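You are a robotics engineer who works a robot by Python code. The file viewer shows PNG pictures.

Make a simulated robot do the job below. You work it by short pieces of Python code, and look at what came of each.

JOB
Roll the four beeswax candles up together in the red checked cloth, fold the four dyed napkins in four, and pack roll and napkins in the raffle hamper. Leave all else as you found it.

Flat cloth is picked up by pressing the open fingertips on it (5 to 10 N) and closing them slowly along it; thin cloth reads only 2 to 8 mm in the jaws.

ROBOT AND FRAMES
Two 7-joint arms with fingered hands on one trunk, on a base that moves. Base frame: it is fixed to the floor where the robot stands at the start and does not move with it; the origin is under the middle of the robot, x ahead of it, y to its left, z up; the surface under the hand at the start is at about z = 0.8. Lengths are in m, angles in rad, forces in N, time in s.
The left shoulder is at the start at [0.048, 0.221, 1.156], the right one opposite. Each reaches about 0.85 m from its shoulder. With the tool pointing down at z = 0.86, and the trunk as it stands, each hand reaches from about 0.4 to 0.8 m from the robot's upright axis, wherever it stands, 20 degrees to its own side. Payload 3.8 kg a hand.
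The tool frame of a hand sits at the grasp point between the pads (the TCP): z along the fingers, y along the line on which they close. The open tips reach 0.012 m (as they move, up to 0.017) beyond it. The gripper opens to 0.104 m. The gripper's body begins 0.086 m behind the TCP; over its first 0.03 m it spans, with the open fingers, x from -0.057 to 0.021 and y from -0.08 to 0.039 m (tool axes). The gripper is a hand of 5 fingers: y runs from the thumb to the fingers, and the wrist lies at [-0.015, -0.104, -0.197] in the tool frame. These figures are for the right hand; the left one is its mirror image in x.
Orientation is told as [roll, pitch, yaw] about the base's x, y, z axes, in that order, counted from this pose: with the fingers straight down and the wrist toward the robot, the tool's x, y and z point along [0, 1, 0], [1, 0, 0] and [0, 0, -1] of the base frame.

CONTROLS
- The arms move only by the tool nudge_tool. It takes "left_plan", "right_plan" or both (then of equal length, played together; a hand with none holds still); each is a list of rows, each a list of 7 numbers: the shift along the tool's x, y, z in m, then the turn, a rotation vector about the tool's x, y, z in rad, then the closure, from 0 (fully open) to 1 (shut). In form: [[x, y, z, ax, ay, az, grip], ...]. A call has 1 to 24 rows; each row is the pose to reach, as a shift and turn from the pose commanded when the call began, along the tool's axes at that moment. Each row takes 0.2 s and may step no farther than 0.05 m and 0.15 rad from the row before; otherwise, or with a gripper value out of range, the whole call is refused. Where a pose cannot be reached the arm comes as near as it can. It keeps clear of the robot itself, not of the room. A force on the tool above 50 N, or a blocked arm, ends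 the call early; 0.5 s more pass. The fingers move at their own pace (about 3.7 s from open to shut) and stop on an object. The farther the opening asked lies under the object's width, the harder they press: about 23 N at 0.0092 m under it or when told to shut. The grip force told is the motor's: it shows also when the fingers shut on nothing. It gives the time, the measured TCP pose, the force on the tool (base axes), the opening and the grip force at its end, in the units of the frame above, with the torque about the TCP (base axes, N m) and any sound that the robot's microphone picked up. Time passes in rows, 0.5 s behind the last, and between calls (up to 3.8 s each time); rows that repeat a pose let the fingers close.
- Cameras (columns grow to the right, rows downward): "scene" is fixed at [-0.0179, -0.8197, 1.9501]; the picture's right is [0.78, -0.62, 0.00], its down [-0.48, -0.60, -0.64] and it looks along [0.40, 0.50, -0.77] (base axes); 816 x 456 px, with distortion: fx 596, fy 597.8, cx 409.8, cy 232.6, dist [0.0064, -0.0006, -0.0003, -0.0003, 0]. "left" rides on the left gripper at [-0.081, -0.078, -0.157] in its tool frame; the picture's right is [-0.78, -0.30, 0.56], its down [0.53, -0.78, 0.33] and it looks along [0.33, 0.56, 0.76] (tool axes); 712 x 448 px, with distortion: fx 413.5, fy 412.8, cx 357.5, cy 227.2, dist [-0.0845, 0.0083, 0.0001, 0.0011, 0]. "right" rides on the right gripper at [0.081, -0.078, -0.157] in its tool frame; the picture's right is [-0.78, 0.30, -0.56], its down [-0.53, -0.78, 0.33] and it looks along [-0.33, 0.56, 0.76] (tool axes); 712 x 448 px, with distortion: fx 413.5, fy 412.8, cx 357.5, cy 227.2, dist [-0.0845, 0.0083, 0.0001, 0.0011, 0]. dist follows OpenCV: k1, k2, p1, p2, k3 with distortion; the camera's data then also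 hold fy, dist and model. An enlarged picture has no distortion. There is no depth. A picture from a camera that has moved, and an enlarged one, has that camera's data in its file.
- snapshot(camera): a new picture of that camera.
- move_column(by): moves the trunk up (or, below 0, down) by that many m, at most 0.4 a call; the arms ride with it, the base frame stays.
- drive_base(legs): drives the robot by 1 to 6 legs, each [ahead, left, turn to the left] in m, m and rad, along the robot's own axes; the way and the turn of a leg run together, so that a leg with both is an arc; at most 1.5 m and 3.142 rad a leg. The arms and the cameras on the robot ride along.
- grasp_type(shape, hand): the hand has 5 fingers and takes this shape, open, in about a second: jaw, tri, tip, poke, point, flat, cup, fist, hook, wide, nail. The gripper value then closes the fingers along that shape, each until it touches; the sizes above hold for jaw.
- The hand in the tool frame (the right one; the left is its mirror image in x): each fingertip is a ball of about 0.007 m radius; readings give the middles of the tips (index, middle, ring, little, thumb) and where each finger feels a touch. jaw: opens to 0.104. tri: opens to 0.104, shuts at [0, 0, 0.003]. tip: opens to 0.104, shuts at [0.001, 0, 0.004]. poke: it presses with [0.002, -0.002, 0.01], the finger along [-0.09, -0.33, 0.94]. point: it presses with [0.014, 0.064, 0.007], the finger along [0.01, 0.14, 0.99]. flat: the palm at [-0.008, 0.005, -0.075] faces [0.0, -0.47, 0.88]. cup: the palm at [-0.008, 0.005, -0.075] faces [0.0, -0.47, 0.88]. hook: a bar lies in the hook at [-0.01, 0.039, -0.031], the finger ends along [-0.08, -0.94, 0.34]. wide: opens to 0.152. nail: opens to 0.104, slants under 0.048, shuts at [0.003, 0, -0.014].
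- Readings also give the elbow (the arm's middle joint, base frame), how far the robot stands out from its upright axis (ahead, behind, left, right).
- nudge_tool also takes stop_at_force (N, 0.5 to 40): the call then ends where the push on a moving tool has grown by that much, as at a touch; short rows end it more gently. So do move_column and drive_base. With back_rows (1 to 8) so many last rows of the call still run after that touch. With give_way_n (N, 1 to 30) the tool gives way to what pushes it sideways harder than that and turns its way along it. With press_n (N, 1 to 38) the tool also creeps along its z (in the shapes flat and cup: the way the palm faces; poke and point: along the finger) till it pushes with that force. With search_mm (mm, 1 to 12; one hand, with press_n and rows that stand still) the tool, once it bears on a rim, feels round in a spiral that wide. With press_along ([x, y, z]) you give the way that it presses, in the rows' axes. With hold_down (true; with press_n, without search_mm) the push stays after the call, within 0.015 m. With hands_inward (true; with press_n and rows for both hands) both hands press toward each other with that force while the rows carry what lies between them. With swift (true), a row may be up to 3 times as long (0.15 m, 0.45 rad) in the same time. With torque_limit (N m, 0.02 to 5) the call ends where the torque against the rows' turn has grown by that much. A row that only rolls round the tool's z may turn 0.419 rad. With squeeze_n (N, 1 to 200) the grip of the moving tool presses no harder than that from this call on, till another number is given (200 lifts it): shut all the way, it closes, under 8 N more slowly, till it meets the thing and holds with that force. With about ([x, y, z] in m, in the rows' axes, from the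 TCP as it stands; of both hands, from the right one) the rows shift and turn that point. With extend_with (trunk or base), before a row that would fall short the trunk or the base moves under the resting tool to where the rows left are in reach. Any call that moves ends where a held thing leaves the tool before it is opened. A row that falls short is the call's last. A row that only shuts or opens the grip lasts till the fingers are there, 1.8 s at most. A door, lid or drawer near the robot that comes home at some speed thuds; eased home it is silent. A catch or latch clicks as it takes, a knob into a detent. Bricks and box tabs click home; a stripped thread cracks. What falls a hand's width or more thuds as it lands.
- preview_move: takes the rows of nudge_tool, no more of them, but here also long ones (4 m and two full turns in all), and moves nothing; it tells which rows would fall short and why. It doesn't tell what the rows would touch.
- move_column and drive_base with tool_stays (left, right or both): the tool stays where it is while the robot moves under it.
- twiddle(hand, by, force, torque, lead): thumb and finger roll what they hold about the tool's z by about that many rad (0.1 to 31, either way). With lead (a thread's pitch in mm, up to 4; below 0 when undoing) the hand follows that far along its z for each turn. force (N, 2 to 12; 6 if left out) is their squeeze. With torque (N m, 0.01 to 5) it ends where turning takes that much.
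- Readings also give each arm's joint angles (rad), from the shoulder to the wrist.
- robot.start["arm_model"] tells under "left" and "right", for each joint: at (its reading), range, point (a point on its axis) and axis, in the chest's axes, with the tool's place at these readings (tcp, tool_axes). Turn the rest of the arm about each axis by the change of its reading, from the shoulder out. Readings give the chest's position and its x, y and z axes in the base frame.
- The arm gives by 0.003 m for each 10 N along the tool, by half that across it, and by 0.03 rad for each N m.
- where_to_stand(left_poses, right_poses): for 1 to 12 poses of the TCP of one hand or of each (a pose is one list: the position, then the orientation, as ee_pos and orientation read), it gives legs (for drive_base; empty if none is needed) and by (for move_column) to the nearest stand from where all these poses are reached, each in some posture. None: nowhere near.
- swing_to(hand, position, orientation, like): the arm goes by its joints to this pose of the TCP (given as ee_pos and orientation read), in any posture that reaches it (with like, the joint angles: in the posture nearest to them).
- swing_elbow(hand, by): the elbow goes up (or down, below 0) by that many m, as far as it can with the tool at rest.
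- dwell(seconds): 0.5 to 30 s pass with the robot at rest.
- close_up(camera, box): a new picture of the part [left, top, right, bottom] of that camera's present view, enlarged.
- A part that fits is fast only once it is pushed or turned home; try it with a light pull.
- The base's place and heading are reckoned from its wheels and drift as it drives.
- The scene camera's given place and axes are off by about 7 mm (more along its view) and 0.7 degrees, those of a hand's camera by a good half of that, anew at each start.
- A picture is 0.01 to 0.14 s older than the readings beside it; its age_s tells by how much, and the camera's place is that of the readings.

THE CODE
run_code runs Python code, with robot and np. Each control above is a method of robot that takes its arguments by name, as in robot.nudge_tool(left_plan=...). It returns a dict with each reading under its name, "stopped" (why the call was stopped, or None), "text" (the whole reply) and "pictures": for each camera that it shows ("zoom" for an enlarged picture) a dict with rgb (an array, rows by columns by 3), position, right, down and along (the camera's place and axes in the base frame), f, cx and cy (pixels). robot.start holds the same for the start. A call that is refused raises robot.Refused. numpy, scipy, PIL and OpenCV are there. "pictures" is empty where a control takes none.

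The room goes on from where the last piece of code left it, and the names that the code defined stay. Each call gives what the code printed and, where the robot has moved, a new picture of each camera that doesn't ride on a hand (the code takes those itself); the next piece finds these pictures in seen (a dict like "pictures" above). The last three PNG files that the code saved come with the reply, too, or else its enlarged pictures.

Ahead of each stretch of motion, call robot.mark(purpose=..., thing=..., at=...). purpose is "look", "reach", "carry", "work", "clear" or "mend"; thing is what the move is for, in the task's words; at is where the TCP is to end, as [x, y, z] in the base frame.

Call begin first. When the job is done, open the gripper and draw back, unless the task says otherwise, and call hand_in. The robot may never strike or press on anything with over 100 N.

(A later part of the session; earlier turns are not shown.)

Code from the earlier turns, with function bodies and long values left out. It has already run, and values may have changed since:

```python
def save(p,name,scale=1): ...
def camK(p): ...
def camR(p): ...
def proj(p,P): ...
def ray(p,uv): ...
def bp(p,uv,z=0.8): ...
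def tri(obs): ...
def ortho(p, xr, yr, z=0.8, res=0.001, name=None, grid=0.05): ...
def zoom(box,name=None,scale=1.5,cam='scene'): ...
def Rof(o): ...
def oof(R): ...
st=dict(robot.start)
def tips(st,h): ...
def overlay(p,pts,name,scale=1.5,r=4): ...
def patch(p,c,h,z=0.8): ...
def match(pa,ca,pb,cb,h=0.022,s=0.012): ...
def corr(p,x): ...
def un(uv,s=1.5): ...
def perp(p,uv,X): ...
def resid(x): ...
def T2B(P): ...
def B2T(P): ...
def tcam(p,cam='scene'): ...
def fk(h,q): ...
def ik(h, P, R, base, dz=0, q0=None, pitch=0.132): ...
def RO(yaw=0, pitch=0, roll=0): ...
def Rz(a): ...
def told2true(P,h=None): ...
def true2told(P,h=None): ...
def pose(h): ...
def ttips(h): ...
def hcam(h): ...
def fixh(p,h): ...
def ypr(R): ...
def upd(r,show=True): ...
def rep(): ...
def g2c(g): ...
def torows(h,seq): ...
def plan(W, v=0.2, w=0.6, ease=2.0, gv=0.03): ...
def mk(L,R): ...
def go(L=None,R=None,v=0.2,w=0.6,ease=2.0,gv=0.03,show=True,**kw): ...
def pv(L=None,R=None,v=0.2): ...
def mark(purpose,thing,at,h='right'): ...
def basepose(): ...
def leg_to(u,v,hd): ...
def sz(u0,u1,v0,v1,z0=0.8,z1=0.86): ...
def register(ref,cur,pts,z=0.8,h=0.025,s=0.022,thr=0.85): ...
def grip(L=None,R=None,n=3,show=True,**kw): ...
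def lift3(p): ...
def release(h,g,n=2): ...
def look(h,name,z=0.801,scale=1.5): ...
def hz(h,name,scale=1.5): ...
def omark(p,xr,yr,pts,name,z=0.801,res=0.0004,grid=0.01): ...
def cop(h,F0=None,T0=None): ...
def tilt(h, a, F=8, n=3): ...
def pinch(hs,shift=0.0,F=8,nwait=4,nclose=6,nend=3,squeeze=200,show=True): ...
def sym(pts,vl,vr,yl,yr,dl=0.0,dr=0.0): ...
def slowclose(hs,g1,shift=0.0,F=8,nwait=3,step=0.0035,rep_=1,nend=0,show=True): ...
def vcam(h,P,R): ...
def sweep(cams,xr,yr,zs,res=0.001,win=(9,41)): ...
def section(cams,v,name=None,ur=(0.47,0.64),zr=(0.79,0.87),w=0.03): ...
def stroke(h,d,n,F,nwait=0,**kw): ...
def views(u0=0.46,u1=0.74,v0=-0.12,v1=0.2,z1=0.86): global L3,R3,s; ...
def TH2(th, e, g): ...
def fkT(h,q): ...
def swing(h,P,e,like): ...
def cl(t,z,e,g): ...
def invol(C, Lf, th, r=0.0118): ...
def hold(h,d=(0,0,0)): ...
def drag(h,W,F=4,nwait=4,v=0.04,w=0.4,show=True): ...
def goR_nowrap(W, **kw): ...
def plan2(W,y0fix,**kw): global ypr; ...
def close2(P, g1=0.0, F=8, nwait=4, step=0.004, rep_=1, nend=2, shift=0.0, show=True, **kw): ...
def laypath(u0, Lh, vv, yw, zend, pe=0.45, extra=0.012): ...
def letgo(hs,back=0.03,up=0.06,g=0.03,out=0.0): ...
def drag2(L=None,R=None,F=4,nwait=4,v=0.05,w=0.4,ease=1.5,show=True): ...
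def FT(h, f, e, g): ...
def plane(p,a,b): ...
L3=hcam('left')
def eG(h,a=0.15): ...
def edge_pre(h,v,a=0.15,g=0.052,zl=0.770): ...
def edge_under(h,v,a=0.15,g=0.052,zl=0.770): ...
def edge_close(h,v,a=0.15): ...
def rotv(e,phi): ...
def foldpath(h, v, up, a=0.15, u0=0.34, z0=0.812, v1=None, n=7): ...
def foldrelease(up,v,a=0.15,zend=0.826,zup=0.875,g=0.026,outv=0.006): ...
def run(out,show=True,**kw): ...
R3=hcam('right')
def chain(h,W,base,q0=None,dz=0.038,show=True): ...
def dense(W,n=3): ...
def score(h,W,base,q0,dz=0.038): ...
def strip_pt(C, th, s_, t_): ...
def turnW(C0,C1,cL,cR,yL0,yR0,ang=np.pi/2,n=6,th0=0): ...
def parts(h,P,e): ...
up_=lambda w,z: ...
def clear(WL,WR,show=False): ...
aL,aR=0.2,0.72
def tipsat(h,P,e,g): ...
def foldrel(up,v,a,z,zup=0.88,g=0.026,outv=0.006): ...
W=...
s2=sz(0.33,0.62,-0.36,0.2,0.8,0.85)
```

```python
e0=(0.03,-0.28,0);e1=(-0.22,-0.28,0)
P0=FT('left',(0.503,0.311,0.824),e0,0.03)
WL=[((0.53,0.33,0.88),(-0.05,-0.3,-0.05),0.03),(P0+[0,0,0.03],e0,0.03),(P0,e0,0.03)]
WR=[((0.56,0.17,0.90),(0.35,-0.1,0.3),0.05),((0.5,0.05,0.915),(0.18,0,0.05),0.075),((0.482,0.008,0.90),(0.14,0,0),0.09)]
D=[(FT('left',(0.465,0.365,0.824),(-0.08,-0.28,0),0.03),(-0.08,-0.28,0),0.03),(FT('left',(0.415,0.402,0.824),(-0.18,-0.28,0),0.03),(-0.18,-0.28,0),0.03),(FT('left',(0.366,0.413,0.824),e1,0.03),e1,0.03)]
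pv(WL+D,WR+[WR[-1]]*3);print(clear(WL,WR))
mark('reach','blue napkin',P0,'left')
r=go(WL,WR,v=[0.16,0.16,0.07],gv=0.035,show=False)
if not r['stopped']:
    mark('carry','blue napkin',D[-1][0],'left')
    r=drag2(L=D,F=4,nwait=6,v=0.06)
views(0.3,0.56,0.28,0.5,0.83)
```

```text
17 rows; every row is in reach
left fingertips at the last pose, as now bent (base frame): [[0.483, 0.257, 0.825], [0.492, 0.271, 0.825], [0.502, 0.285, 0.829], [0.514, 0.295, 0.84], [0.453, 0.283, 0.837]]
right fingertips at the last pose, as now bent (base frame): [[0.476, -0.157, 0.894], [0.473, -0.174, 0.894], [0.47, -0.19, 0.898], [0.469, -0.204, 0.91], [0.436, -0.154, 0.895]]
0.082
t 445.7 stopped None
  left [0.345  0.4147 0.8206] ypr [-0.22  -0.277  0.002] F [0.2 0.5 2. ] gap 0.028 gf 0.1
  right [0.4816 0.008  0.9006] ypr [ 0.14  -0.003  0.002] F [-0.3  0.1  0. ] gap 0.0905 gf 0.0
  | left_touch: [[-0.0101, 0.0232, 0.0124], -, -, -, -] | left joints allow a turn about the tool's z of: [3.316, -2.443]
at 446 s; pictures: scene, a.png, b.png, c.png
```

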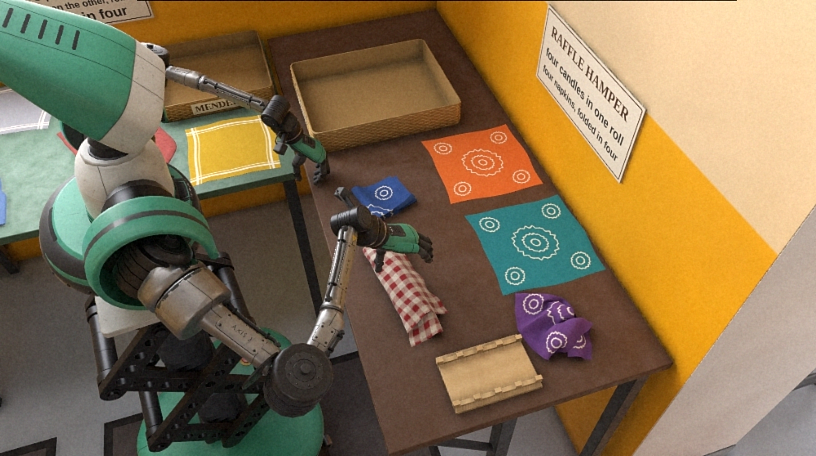

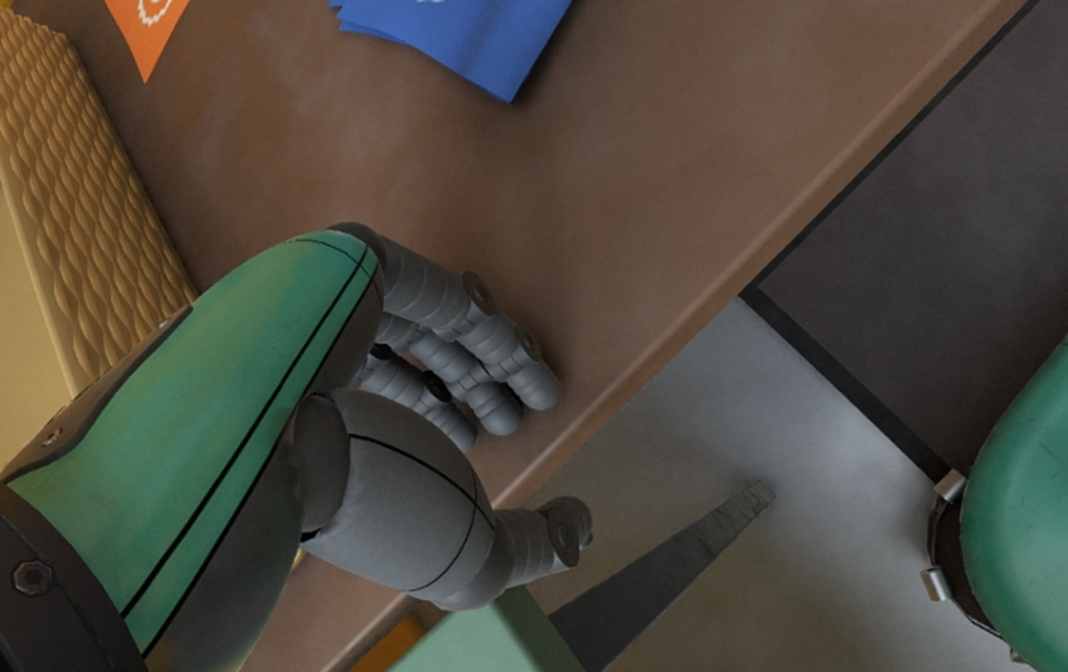

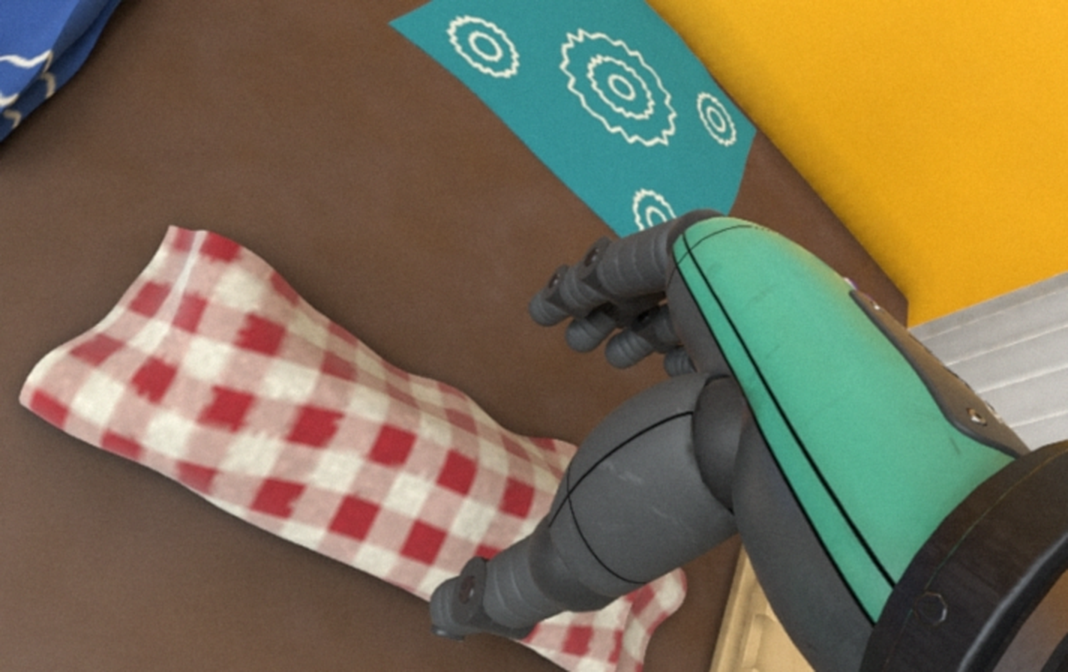

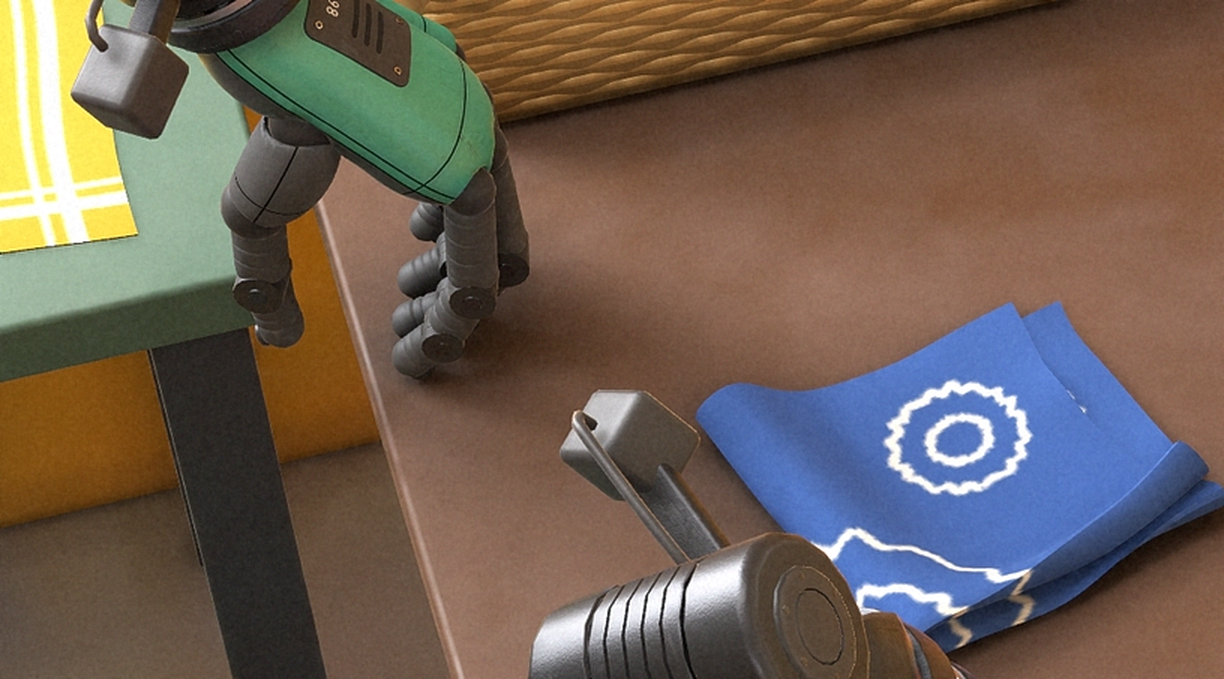

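```python
s=sz(0.43,0.63,0.19,0.39,0.8,0.83);save(s,'a.png',1.5);omark(s,(0.42,0.63),(0.19,0.41),[(0.503,0.311)],'b.png',z=0.806,res=0.0003,grid=0.02)
print(r['text']);print(ttips('left'))
```

```text
t: 445.7
left_ee_pos: [0.4705, 0.2716, 0.8206]
left_orientation: [0.002, 0.277, -0.571]
left_ft_force: [0.4, 0.4, 2.0]
left_torque: [-0.06, 0.05, -0.03]
left_finger_gap: 0.028
left_gripper_force: 0.1
left_shape: jaw
left_fingertips: [[-0.006, 0.0221, 0.0038], [0.0121, 0.0215, 0.0046], [0.0286, 0.0234, -0.0006], [0.0425, 0.0234, -0.0118], [0.0001, -0.0216, 0.0031]]
left_touch: [[-0.0101, 0.0232, 0.0124], -, -, -, -]
left_joint angles: [0.789, 1.22, -1.101, 2.051, 0.977, -1.051, 0.499]
left_elbow: [0.2459, 0.565, 1.1091]
right_ee_pos: [0.4556, -0.1593, 0.8976]
right_orientation: [0.002, 0.003, -0.211]
right_ft_force: [-0.2, 0.2, 0.0]
right_torque: [-0.03, -0.04, -0.01]
right_finger_gap: 0.0905
right_gripper_force: 0.0
right_shape: jaw
right_fingertips: [[0.0057, 0.0513, 0.0046], [-0.0106, 0.0517, 0.0041], [-0.0274, 0.0532, 0.0006], [-0.0421, 0.0509, -0.0161], [-0.0005, -0.0529, 0.0029]]
right_joint angles: [0.901, 1.009, -1.063, 2.117, 0.611, -1.29, 1.066]
right_elbow: [0.1009, -0.3661, 1.084]
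left joints allow a turn about the tool's z of: [3.316, -2.443]
trunk travel left (down, up): [-0.271, 0.185]
robot x, y, heading: [0.0198, 0.1134, -0.205]
stands out: [0.56, 0.34, 0.56, 0.53]
chest position: [0.0192, 0.1151, 1.2042]
chest axes: [[0.9748, -0.2034, -0.0918], [0.2042, 0.9789, 0.0001], [0.0898, -0.0188, 0.9958]]
[[0.3634 0.4045 0.8109]
 [0.3666 0.4223 0.8103]
 [0.3734 0.4377 0.8148]
 [0.3794 0.4506 0.8256]
 [0.3239 0.4196 0.8235]]
at 446 s; pictures: a.png, b.png
```

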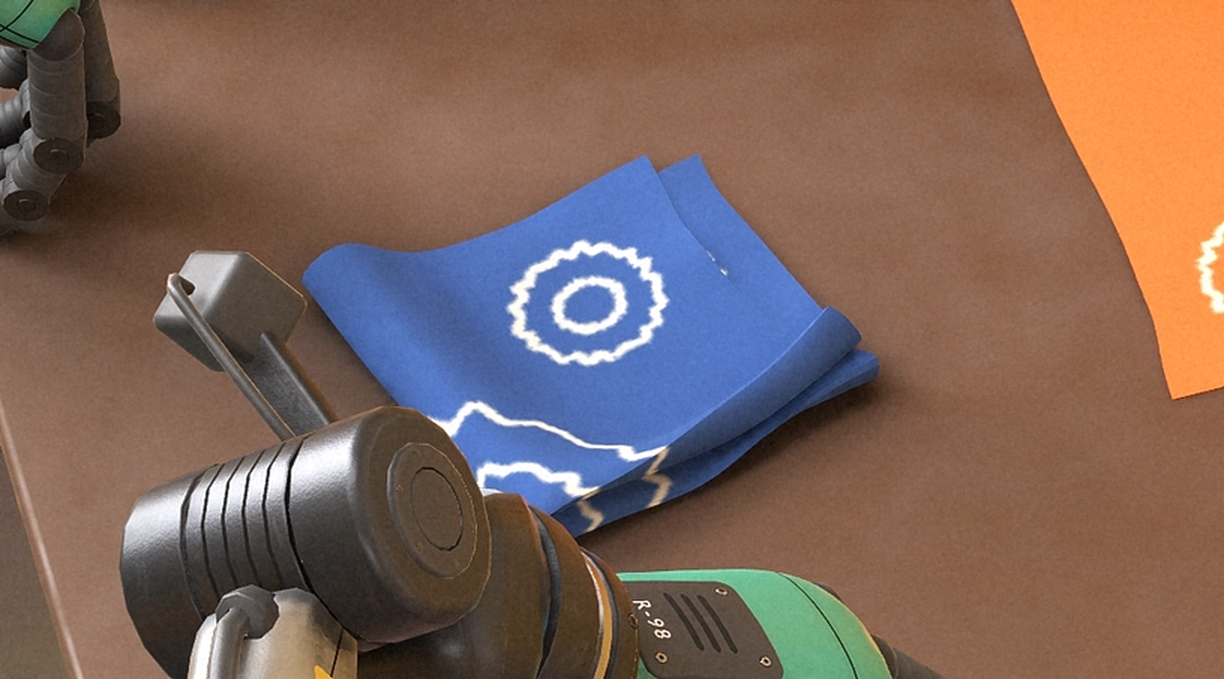

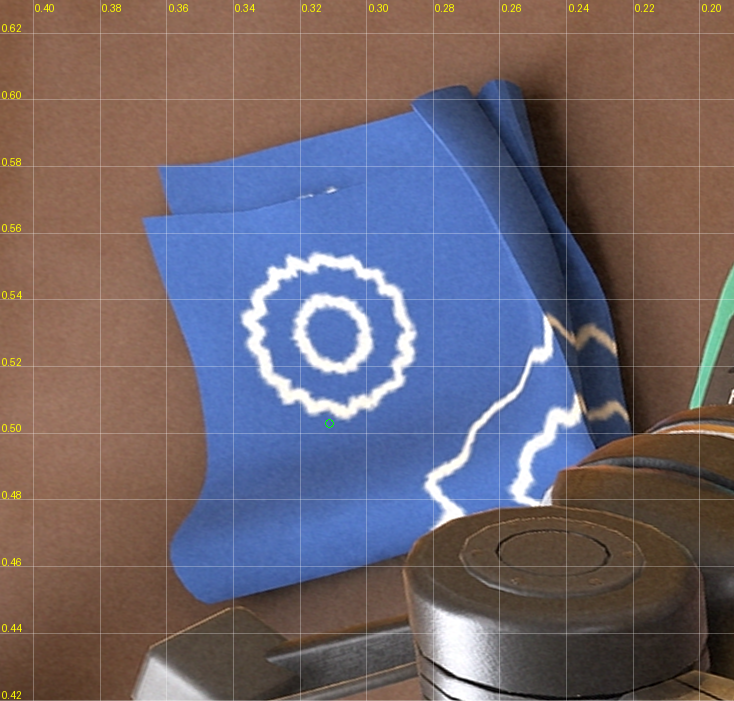

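```python
p,R=pose('right');t=ttips('right')
omark(R3,(0.38,0.60),(-0.18,0.2),[q[:2] for q in t]+[p[:2]],'a.png',z=0.812,res=0.0004,grid=0.02)
s2=sz(0.38,0.60,-0.18,0.2,0.8,0.85);omark(s2,(0.38,0.60),(-0.18,0.2),[q[:2] for q in t],'b.png',z=0.812,res=0.0004,grid=0.02)
```

```text
at 446 s; pictures: a.png, b.png
```

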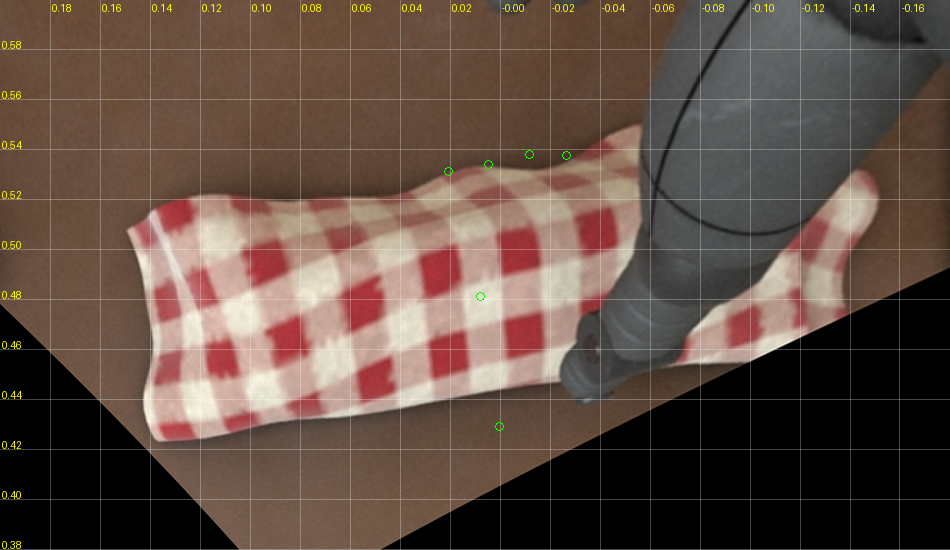

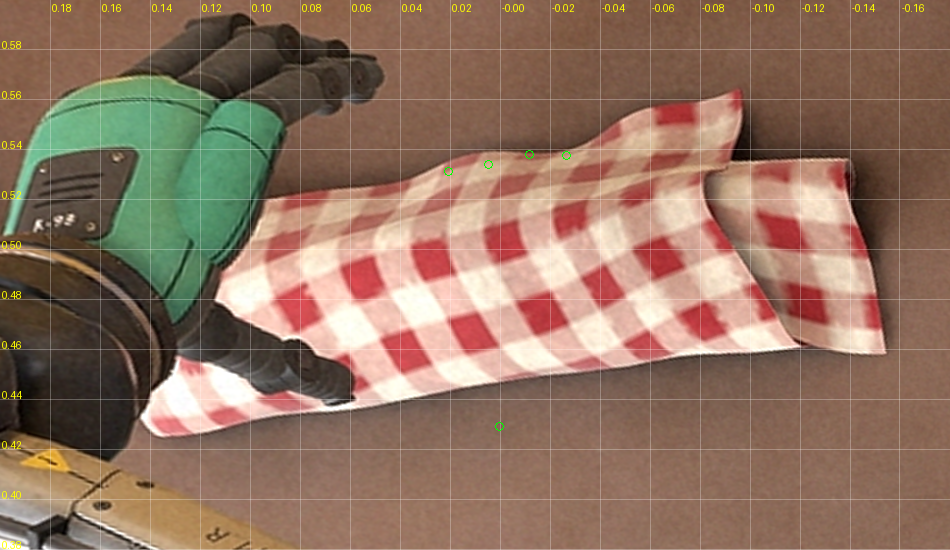

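```python
e0=(0.03,-0.24,0);e1=(-0.22,-0.24,0)
P0=FT('left',(0.505,0.312,0.819),e0,0.03)
WL=[(pose('left')[0]+[0.01,-0.005,0.025],(-0.2,-0.27,0),0.03),((0.44,0.34,0.868),(-0.05,-0.25,0),0.03),(P0+[0,0,0.022],e0,0.03),(P0,e0,0.03)]
mark('mend','blue napkin',P0,'left')
r=go(WL,None,v=[0.1,0.18,0.12,0.06],show=False);f0=B2T(st['left_ft_force']);print(f0)
r=stroke('left',(0,0,0),1,5.5,nwait=4);print(ttips('left'))
```

```text
[-0.0614  0.7254  1.5   ]
t 449.2 stopped None
  left [0.4843 0.309  0.8233] ypr [ 0.026 -0.243 -0.005] F [0.  0.5 1.5] gap 0.028 gf 0.0
  right [0.4817 0.008  0.9006] ypr [ 0.14  -0.003  0.   ] F [-0.2  0.2 -0.2] gap 0.0905 gf 0.1
  | left_mean force: [0.34, 0.48, 1.52] | right_mean force: [-0.24, 0.23, -0.25] | left joints allow a turn about the tool's z of: [1.745, -1.92]
[[0.505  0.3035 0.8143]
 [0.5038 0.3216 0.8136]
 [0.5064 0.3382 0.8181]
 [0.5087 0.3522 0.8289]
 [0.4618 0.3089 0.8261]]
at 449 s; pictures: scene
```

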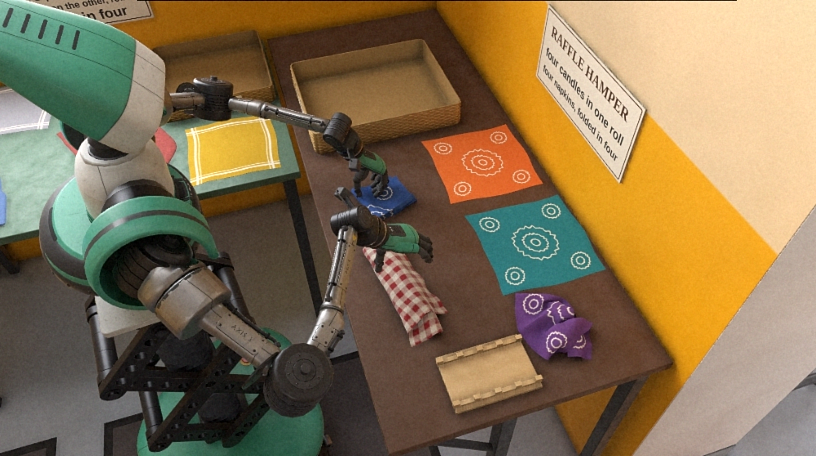

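```python
r=stroke('left',(0,0,-0.002),2,5.5,nwait=3);print(ttips('left'))
if B2T(st['left_ft_force'])[2]-f0[2]>2.5:
    z=ttips('left')[:2,2].mean()
    D=[(FT('left',(0.465,0.366,z),(-0.08,-0.24,0),0.03),(-0.08,-0.24,0),0.03),(FT('left',(0.415,0.403,z),(-0.18,-0.24,0),0.03),(-0.18,-0.24,0),0.03),(FT('left',(0.367,0.414,z),e1,0.03),e1,0.03)]
    mark('carry','blue napkin',D[-1][0],'left')
    r=drag2(L=D,F=5.5,nwait=0,v=0.055)
views(0.3,0.56,0.28,0.5,0.83)
```

```text
t 450.7 stopped None
  left [0.4846 0.3089 0.8212] ypr [ 0.033 -0.234 -0.007] F [0.8 0.6 7.5] gap 0.0278 gf 0.1
  right [0.4813 0.0079 0.9007] ypr [ 0.14  -0.003  0.002] F [-0.4  0.3 -0.2] gap 0.0905 gf 0.1
  | left joints allow a turn about the tool's z of: [1.745, -1.92]
[[0.5046 0.3029 0.8119]
 [0.504  0.3217 0.8117]
 [0.5065 0.3383 0.8162]
 [0.5086 0.3523 0.827 ]
 [0.462  0.3087 0.8238]]
t 454.8 stopped None
  left [0.347  0.4158 0.821 ] ypr [-0.22  -0.239  0.002] F [1.  1.  5.3] gap 0.0288 gf 0.1
  right [0.4814 0.0079 0.9007] ypr [ 0.14  -0.003  0.002] F [-0.4  0.1  0. ] gap 0.0905 gf 0.1
  | left joints allow a turn about the tool's z of: [3.316, -2.443]
at 455 s; pictures: scene, a.png, b.png, c.png
```

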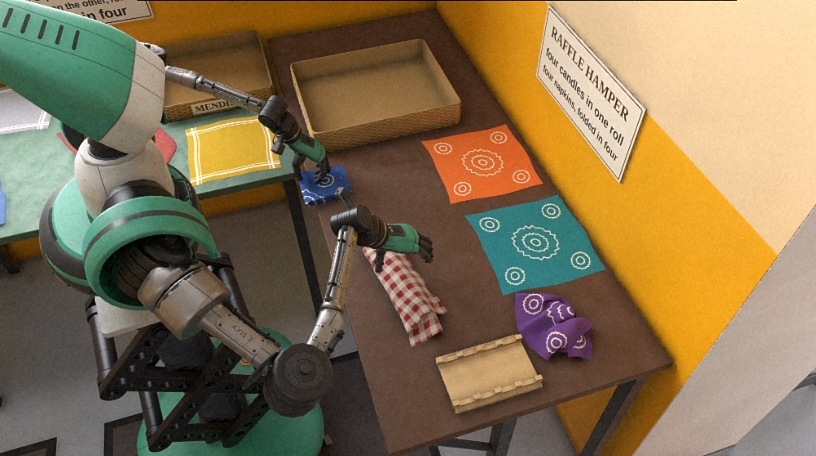

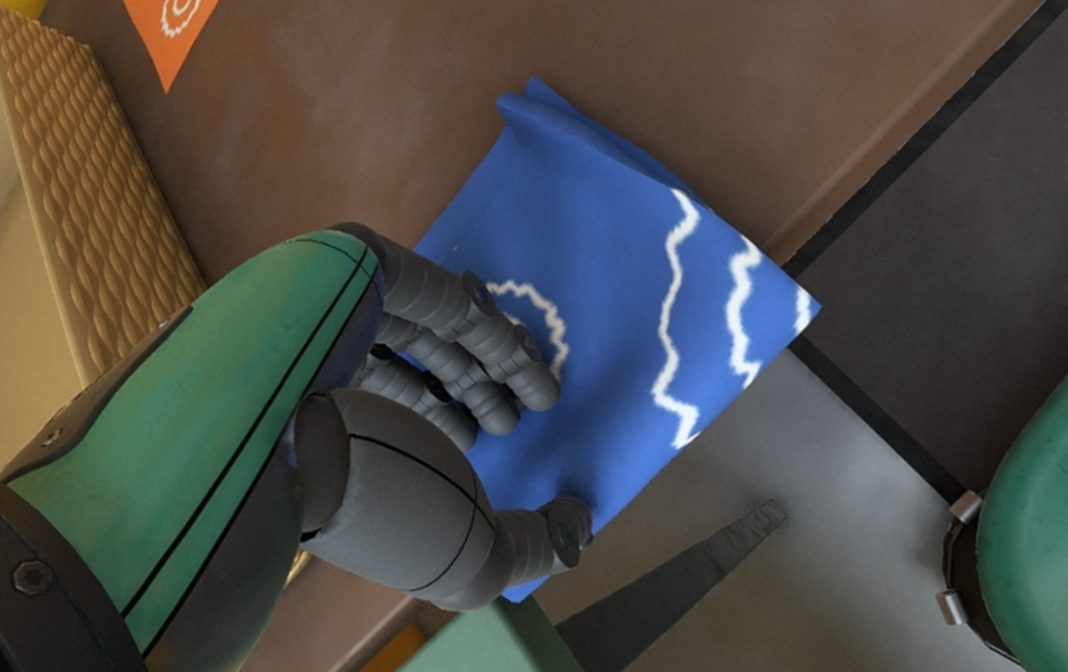

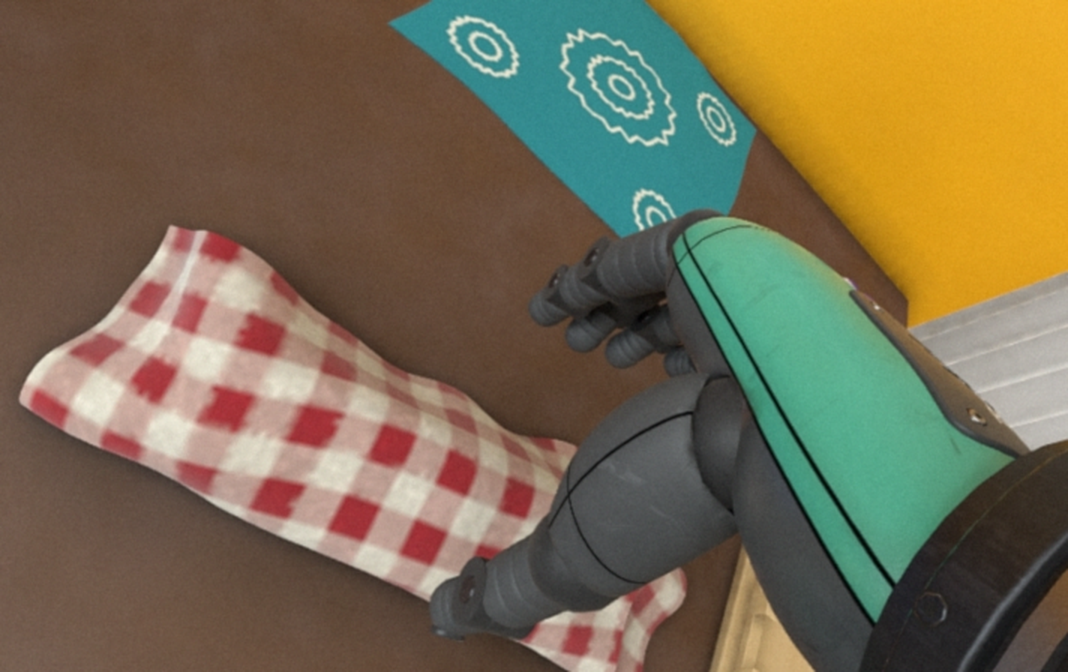

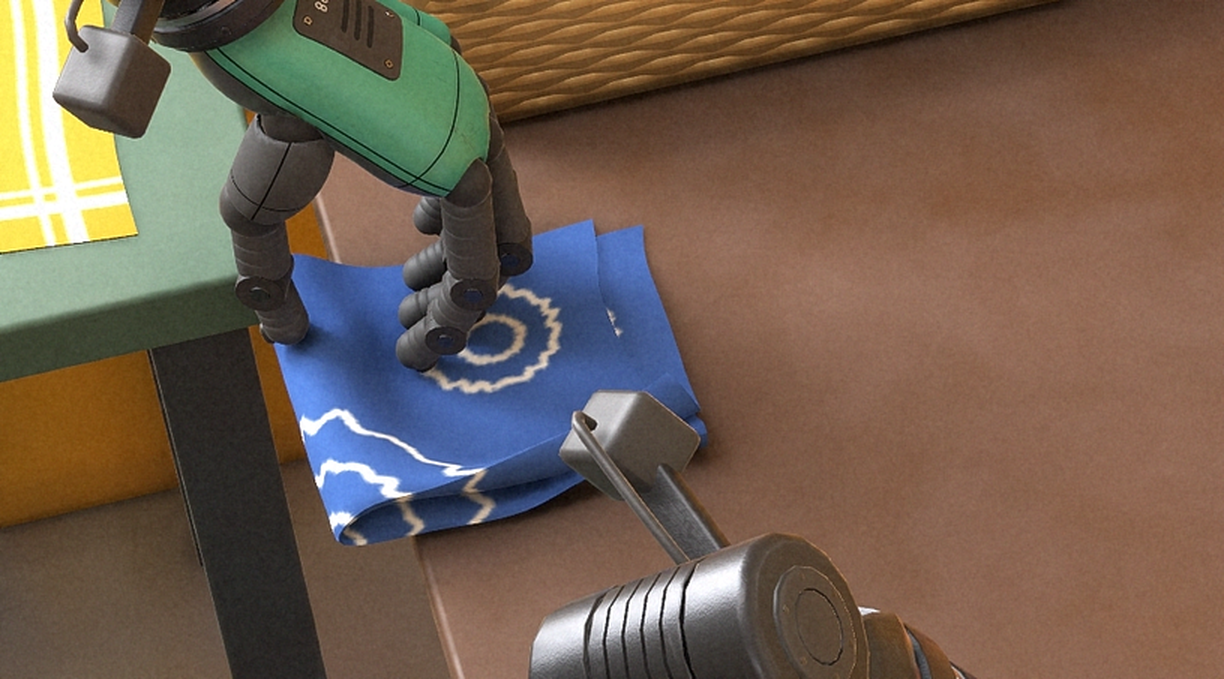

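```python
PRl=np.array([0.486,0.008,0.817])
WL=[(pose('left')[0]+[0,0,0.025],None,0.03),((0.40,0.41,0.90),(-0.15,-0.16,0),0.03)]
WR=[((0.486,0.008,0.86),(0.14,0,0),0.098),(PRl,(0.14,0,0),0.098)]
mark('reach','roll of candles',PRl,'right')
r=go(WL,WR,v=[0.09,0.08])
views(0.38,0.6,-0.18,0.18,0.85)
s2=sz(0.3,0.48,0.3,0.5,0.8,0.83);omark(s2,(0.3,0.48),(0.3,0.5),[],'a.png',z=0.806,res=0.0003,grid=0.02)
```

```text
t 457.0 stopped None
  left [0.3991 0.4105 0.8985] ypr [-0.155 -0.171 -0.002] F [0.1 0.6 1.5] gap 0.0288 gf 0.0
  right [0.4864 0.0085 0.8163] ypr [ 0.141  0.003 -0.004] F [-0.3 -0.1 -0.1] gap 0.0965 gf 0.0
  | left joints allow a turn about the tool's z of: [3.316, -2.443] | right joints allow a turn about the tool's z of: [2.094, -3.665]
at 457 s; pictures: scene, b.png, c.png, a.png
```

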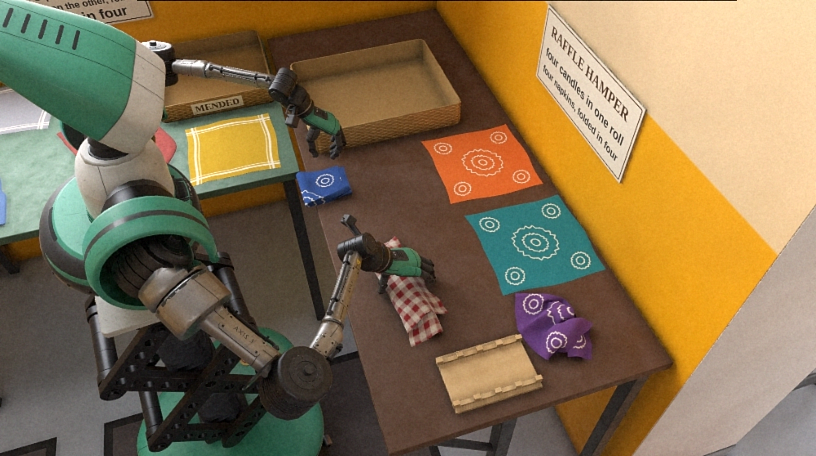

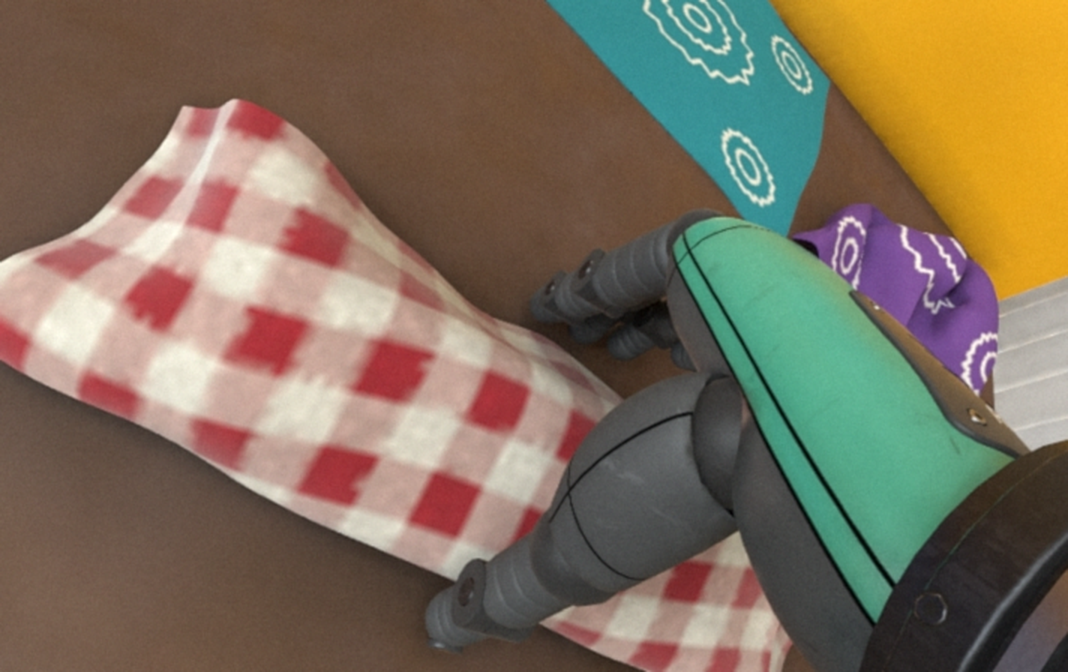

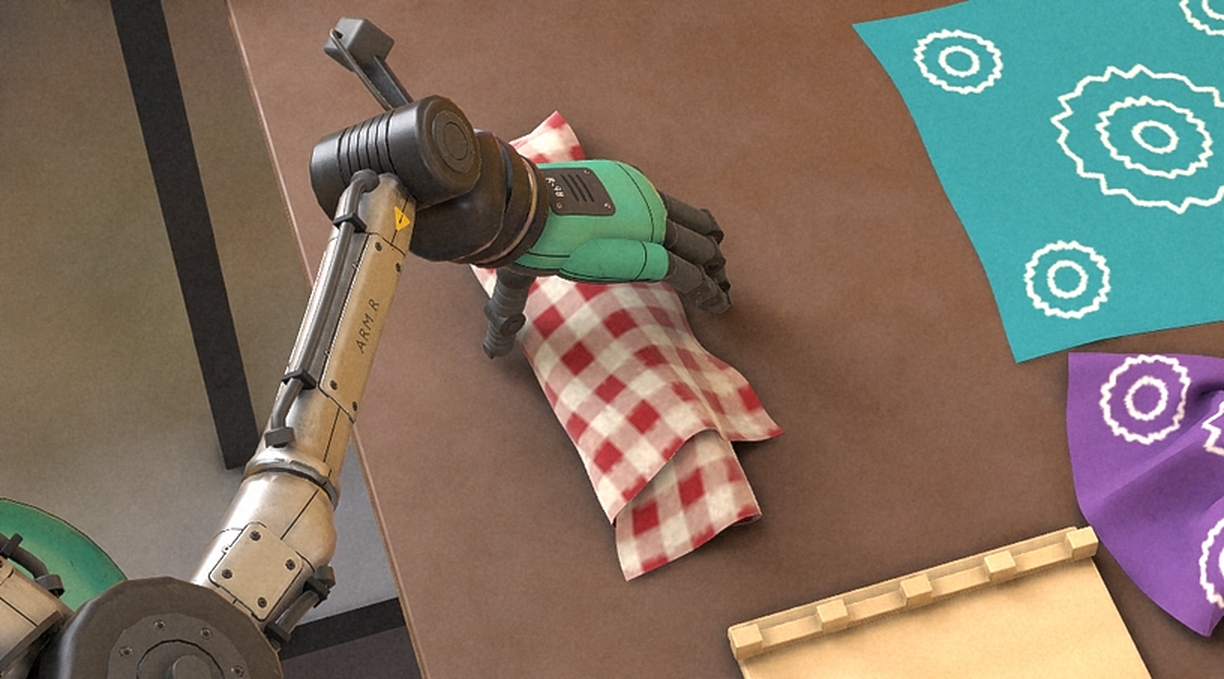

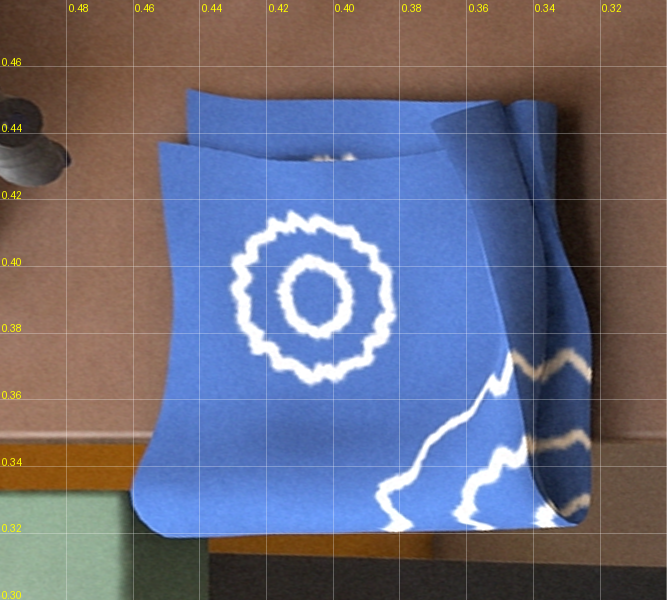

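```python
r=grip(R=0.05,n=2,squeeze_n=9)
views(0.38,0.6,-0.18,0.18,0.85)
```

```text
t 458.6 stopped None
  left [0.3987 0.4104 0.8982] ypr [-0.155 -0.171 -0.002] F [-0.   0.4  1.5] gap 0.0288 gf 0.0
  right [0.4862 0.0084 0.8168] ypr [ 0.141  0.003 -0.004] F [-0.2 -0.2  0.5] gap 0.065 gf 8.7
  | left_mean force: [0.14, 0.49, 1.46] | right_mean force: [-0.24, 0.19, -0.04] | right_touch: [-, -, -, -, [0.0, -0.0346, 0.0049]] | right joints allow a turn about the tool's z of: [2.094, -3.665]
at 459 s; pictures: scene, a.png, b.png, c.png
```

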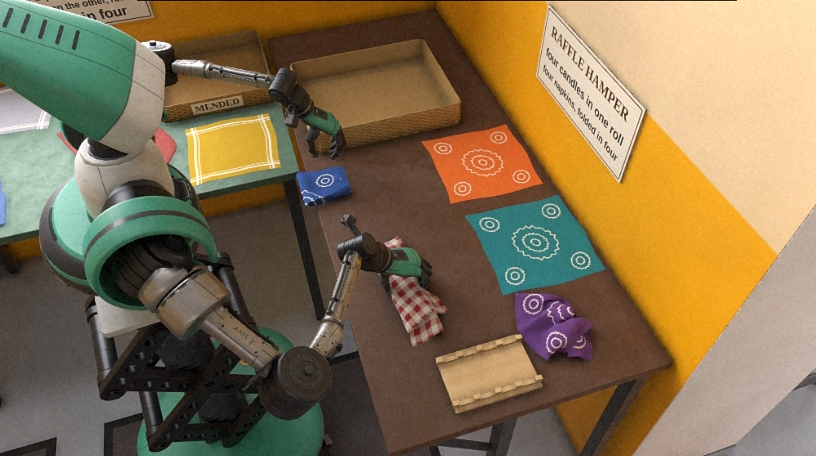

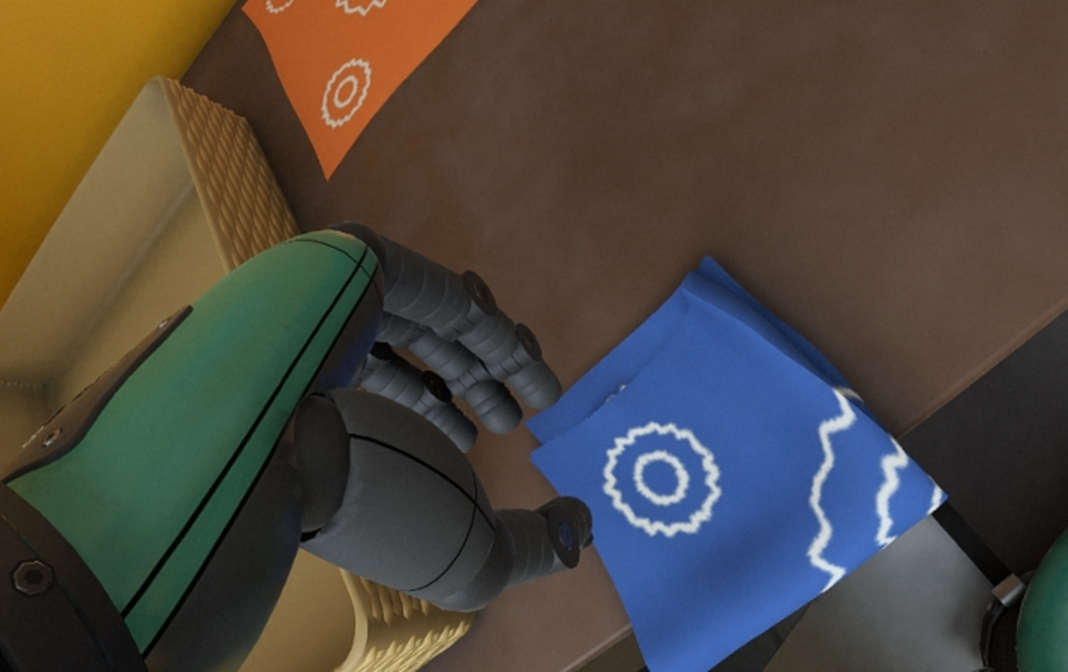

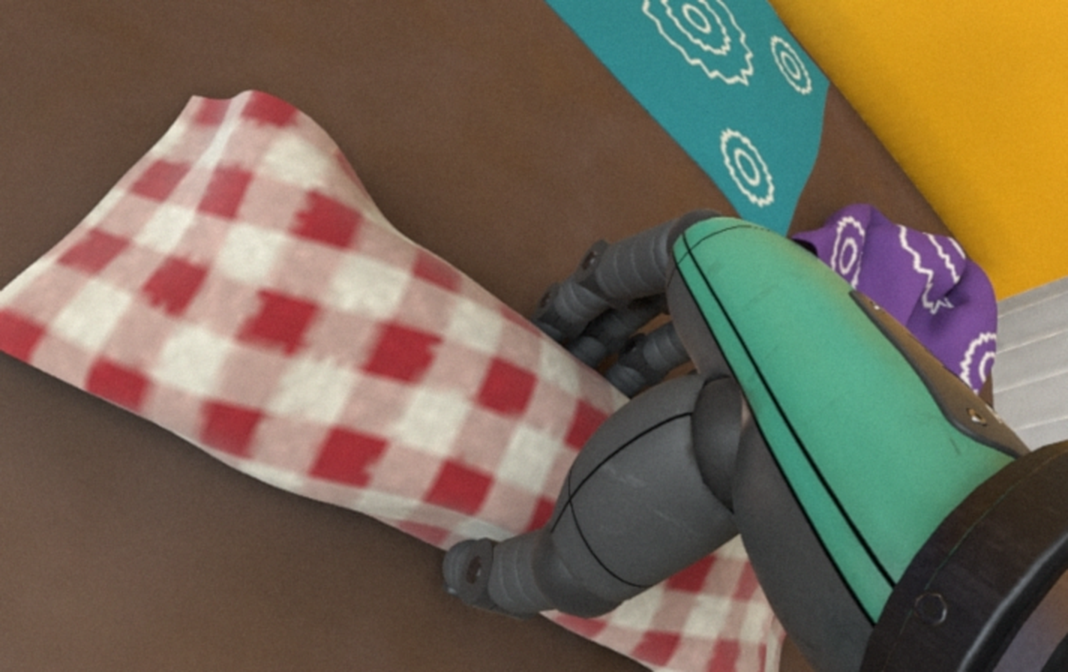

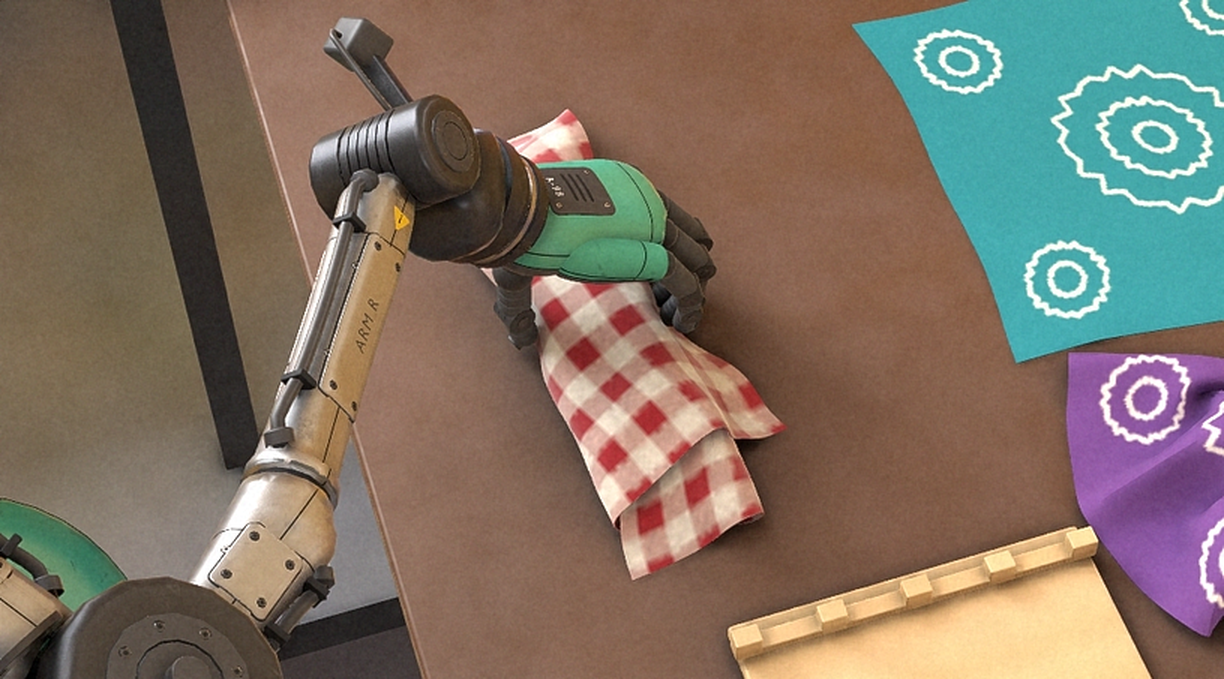

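```python
W=[((0.476,0.005,0.820),(0.125,0,0),None),((0.442,-0.012,0.821),(0.06,0,0),None),((0.421,-0.065,0.821),(0.0,0,0),None),((0.416,-0.15,0.821),(-0.01,0,0),None),((0.416,-0.195,0.817),(-0.01,0,0),None)]
pv(R=W)
mark('carry','roll of candles',W[-1][0],'right')
r=go(R=W,v=0.08,w=0.3)
views(0.34,0.58,-0.38,0.0,0.85)
```

```text
7 rows; every row is in reach
right fingertips at the last pose, as now bent (base frame): [[0.361, -0.334, 0.81], [0.355, -0.35, 0.81], [0.346, -0.364, 0.814], [0.341, -0.379, 0.825], [0.285, -0.312, 0.811]]
t 462.2 stopped None
  left [0.3981 0.4114 0.8981] ypr [-0.155 -0.169 -0.002] F [0.1 0.5 1.4] gap 0.0288 gf 0.0
  right [ 0.417  -0.191   0.8231] ypr [-0.007  0.007  0.009] F [ 0.3  4.1 11.2] gap 0.0583 gf 8.6
  | right joints allow a turn about the tool's z of: [2.094, -0.349]
at 462 s; pictures: scene, a.png, b.png, c.png
```

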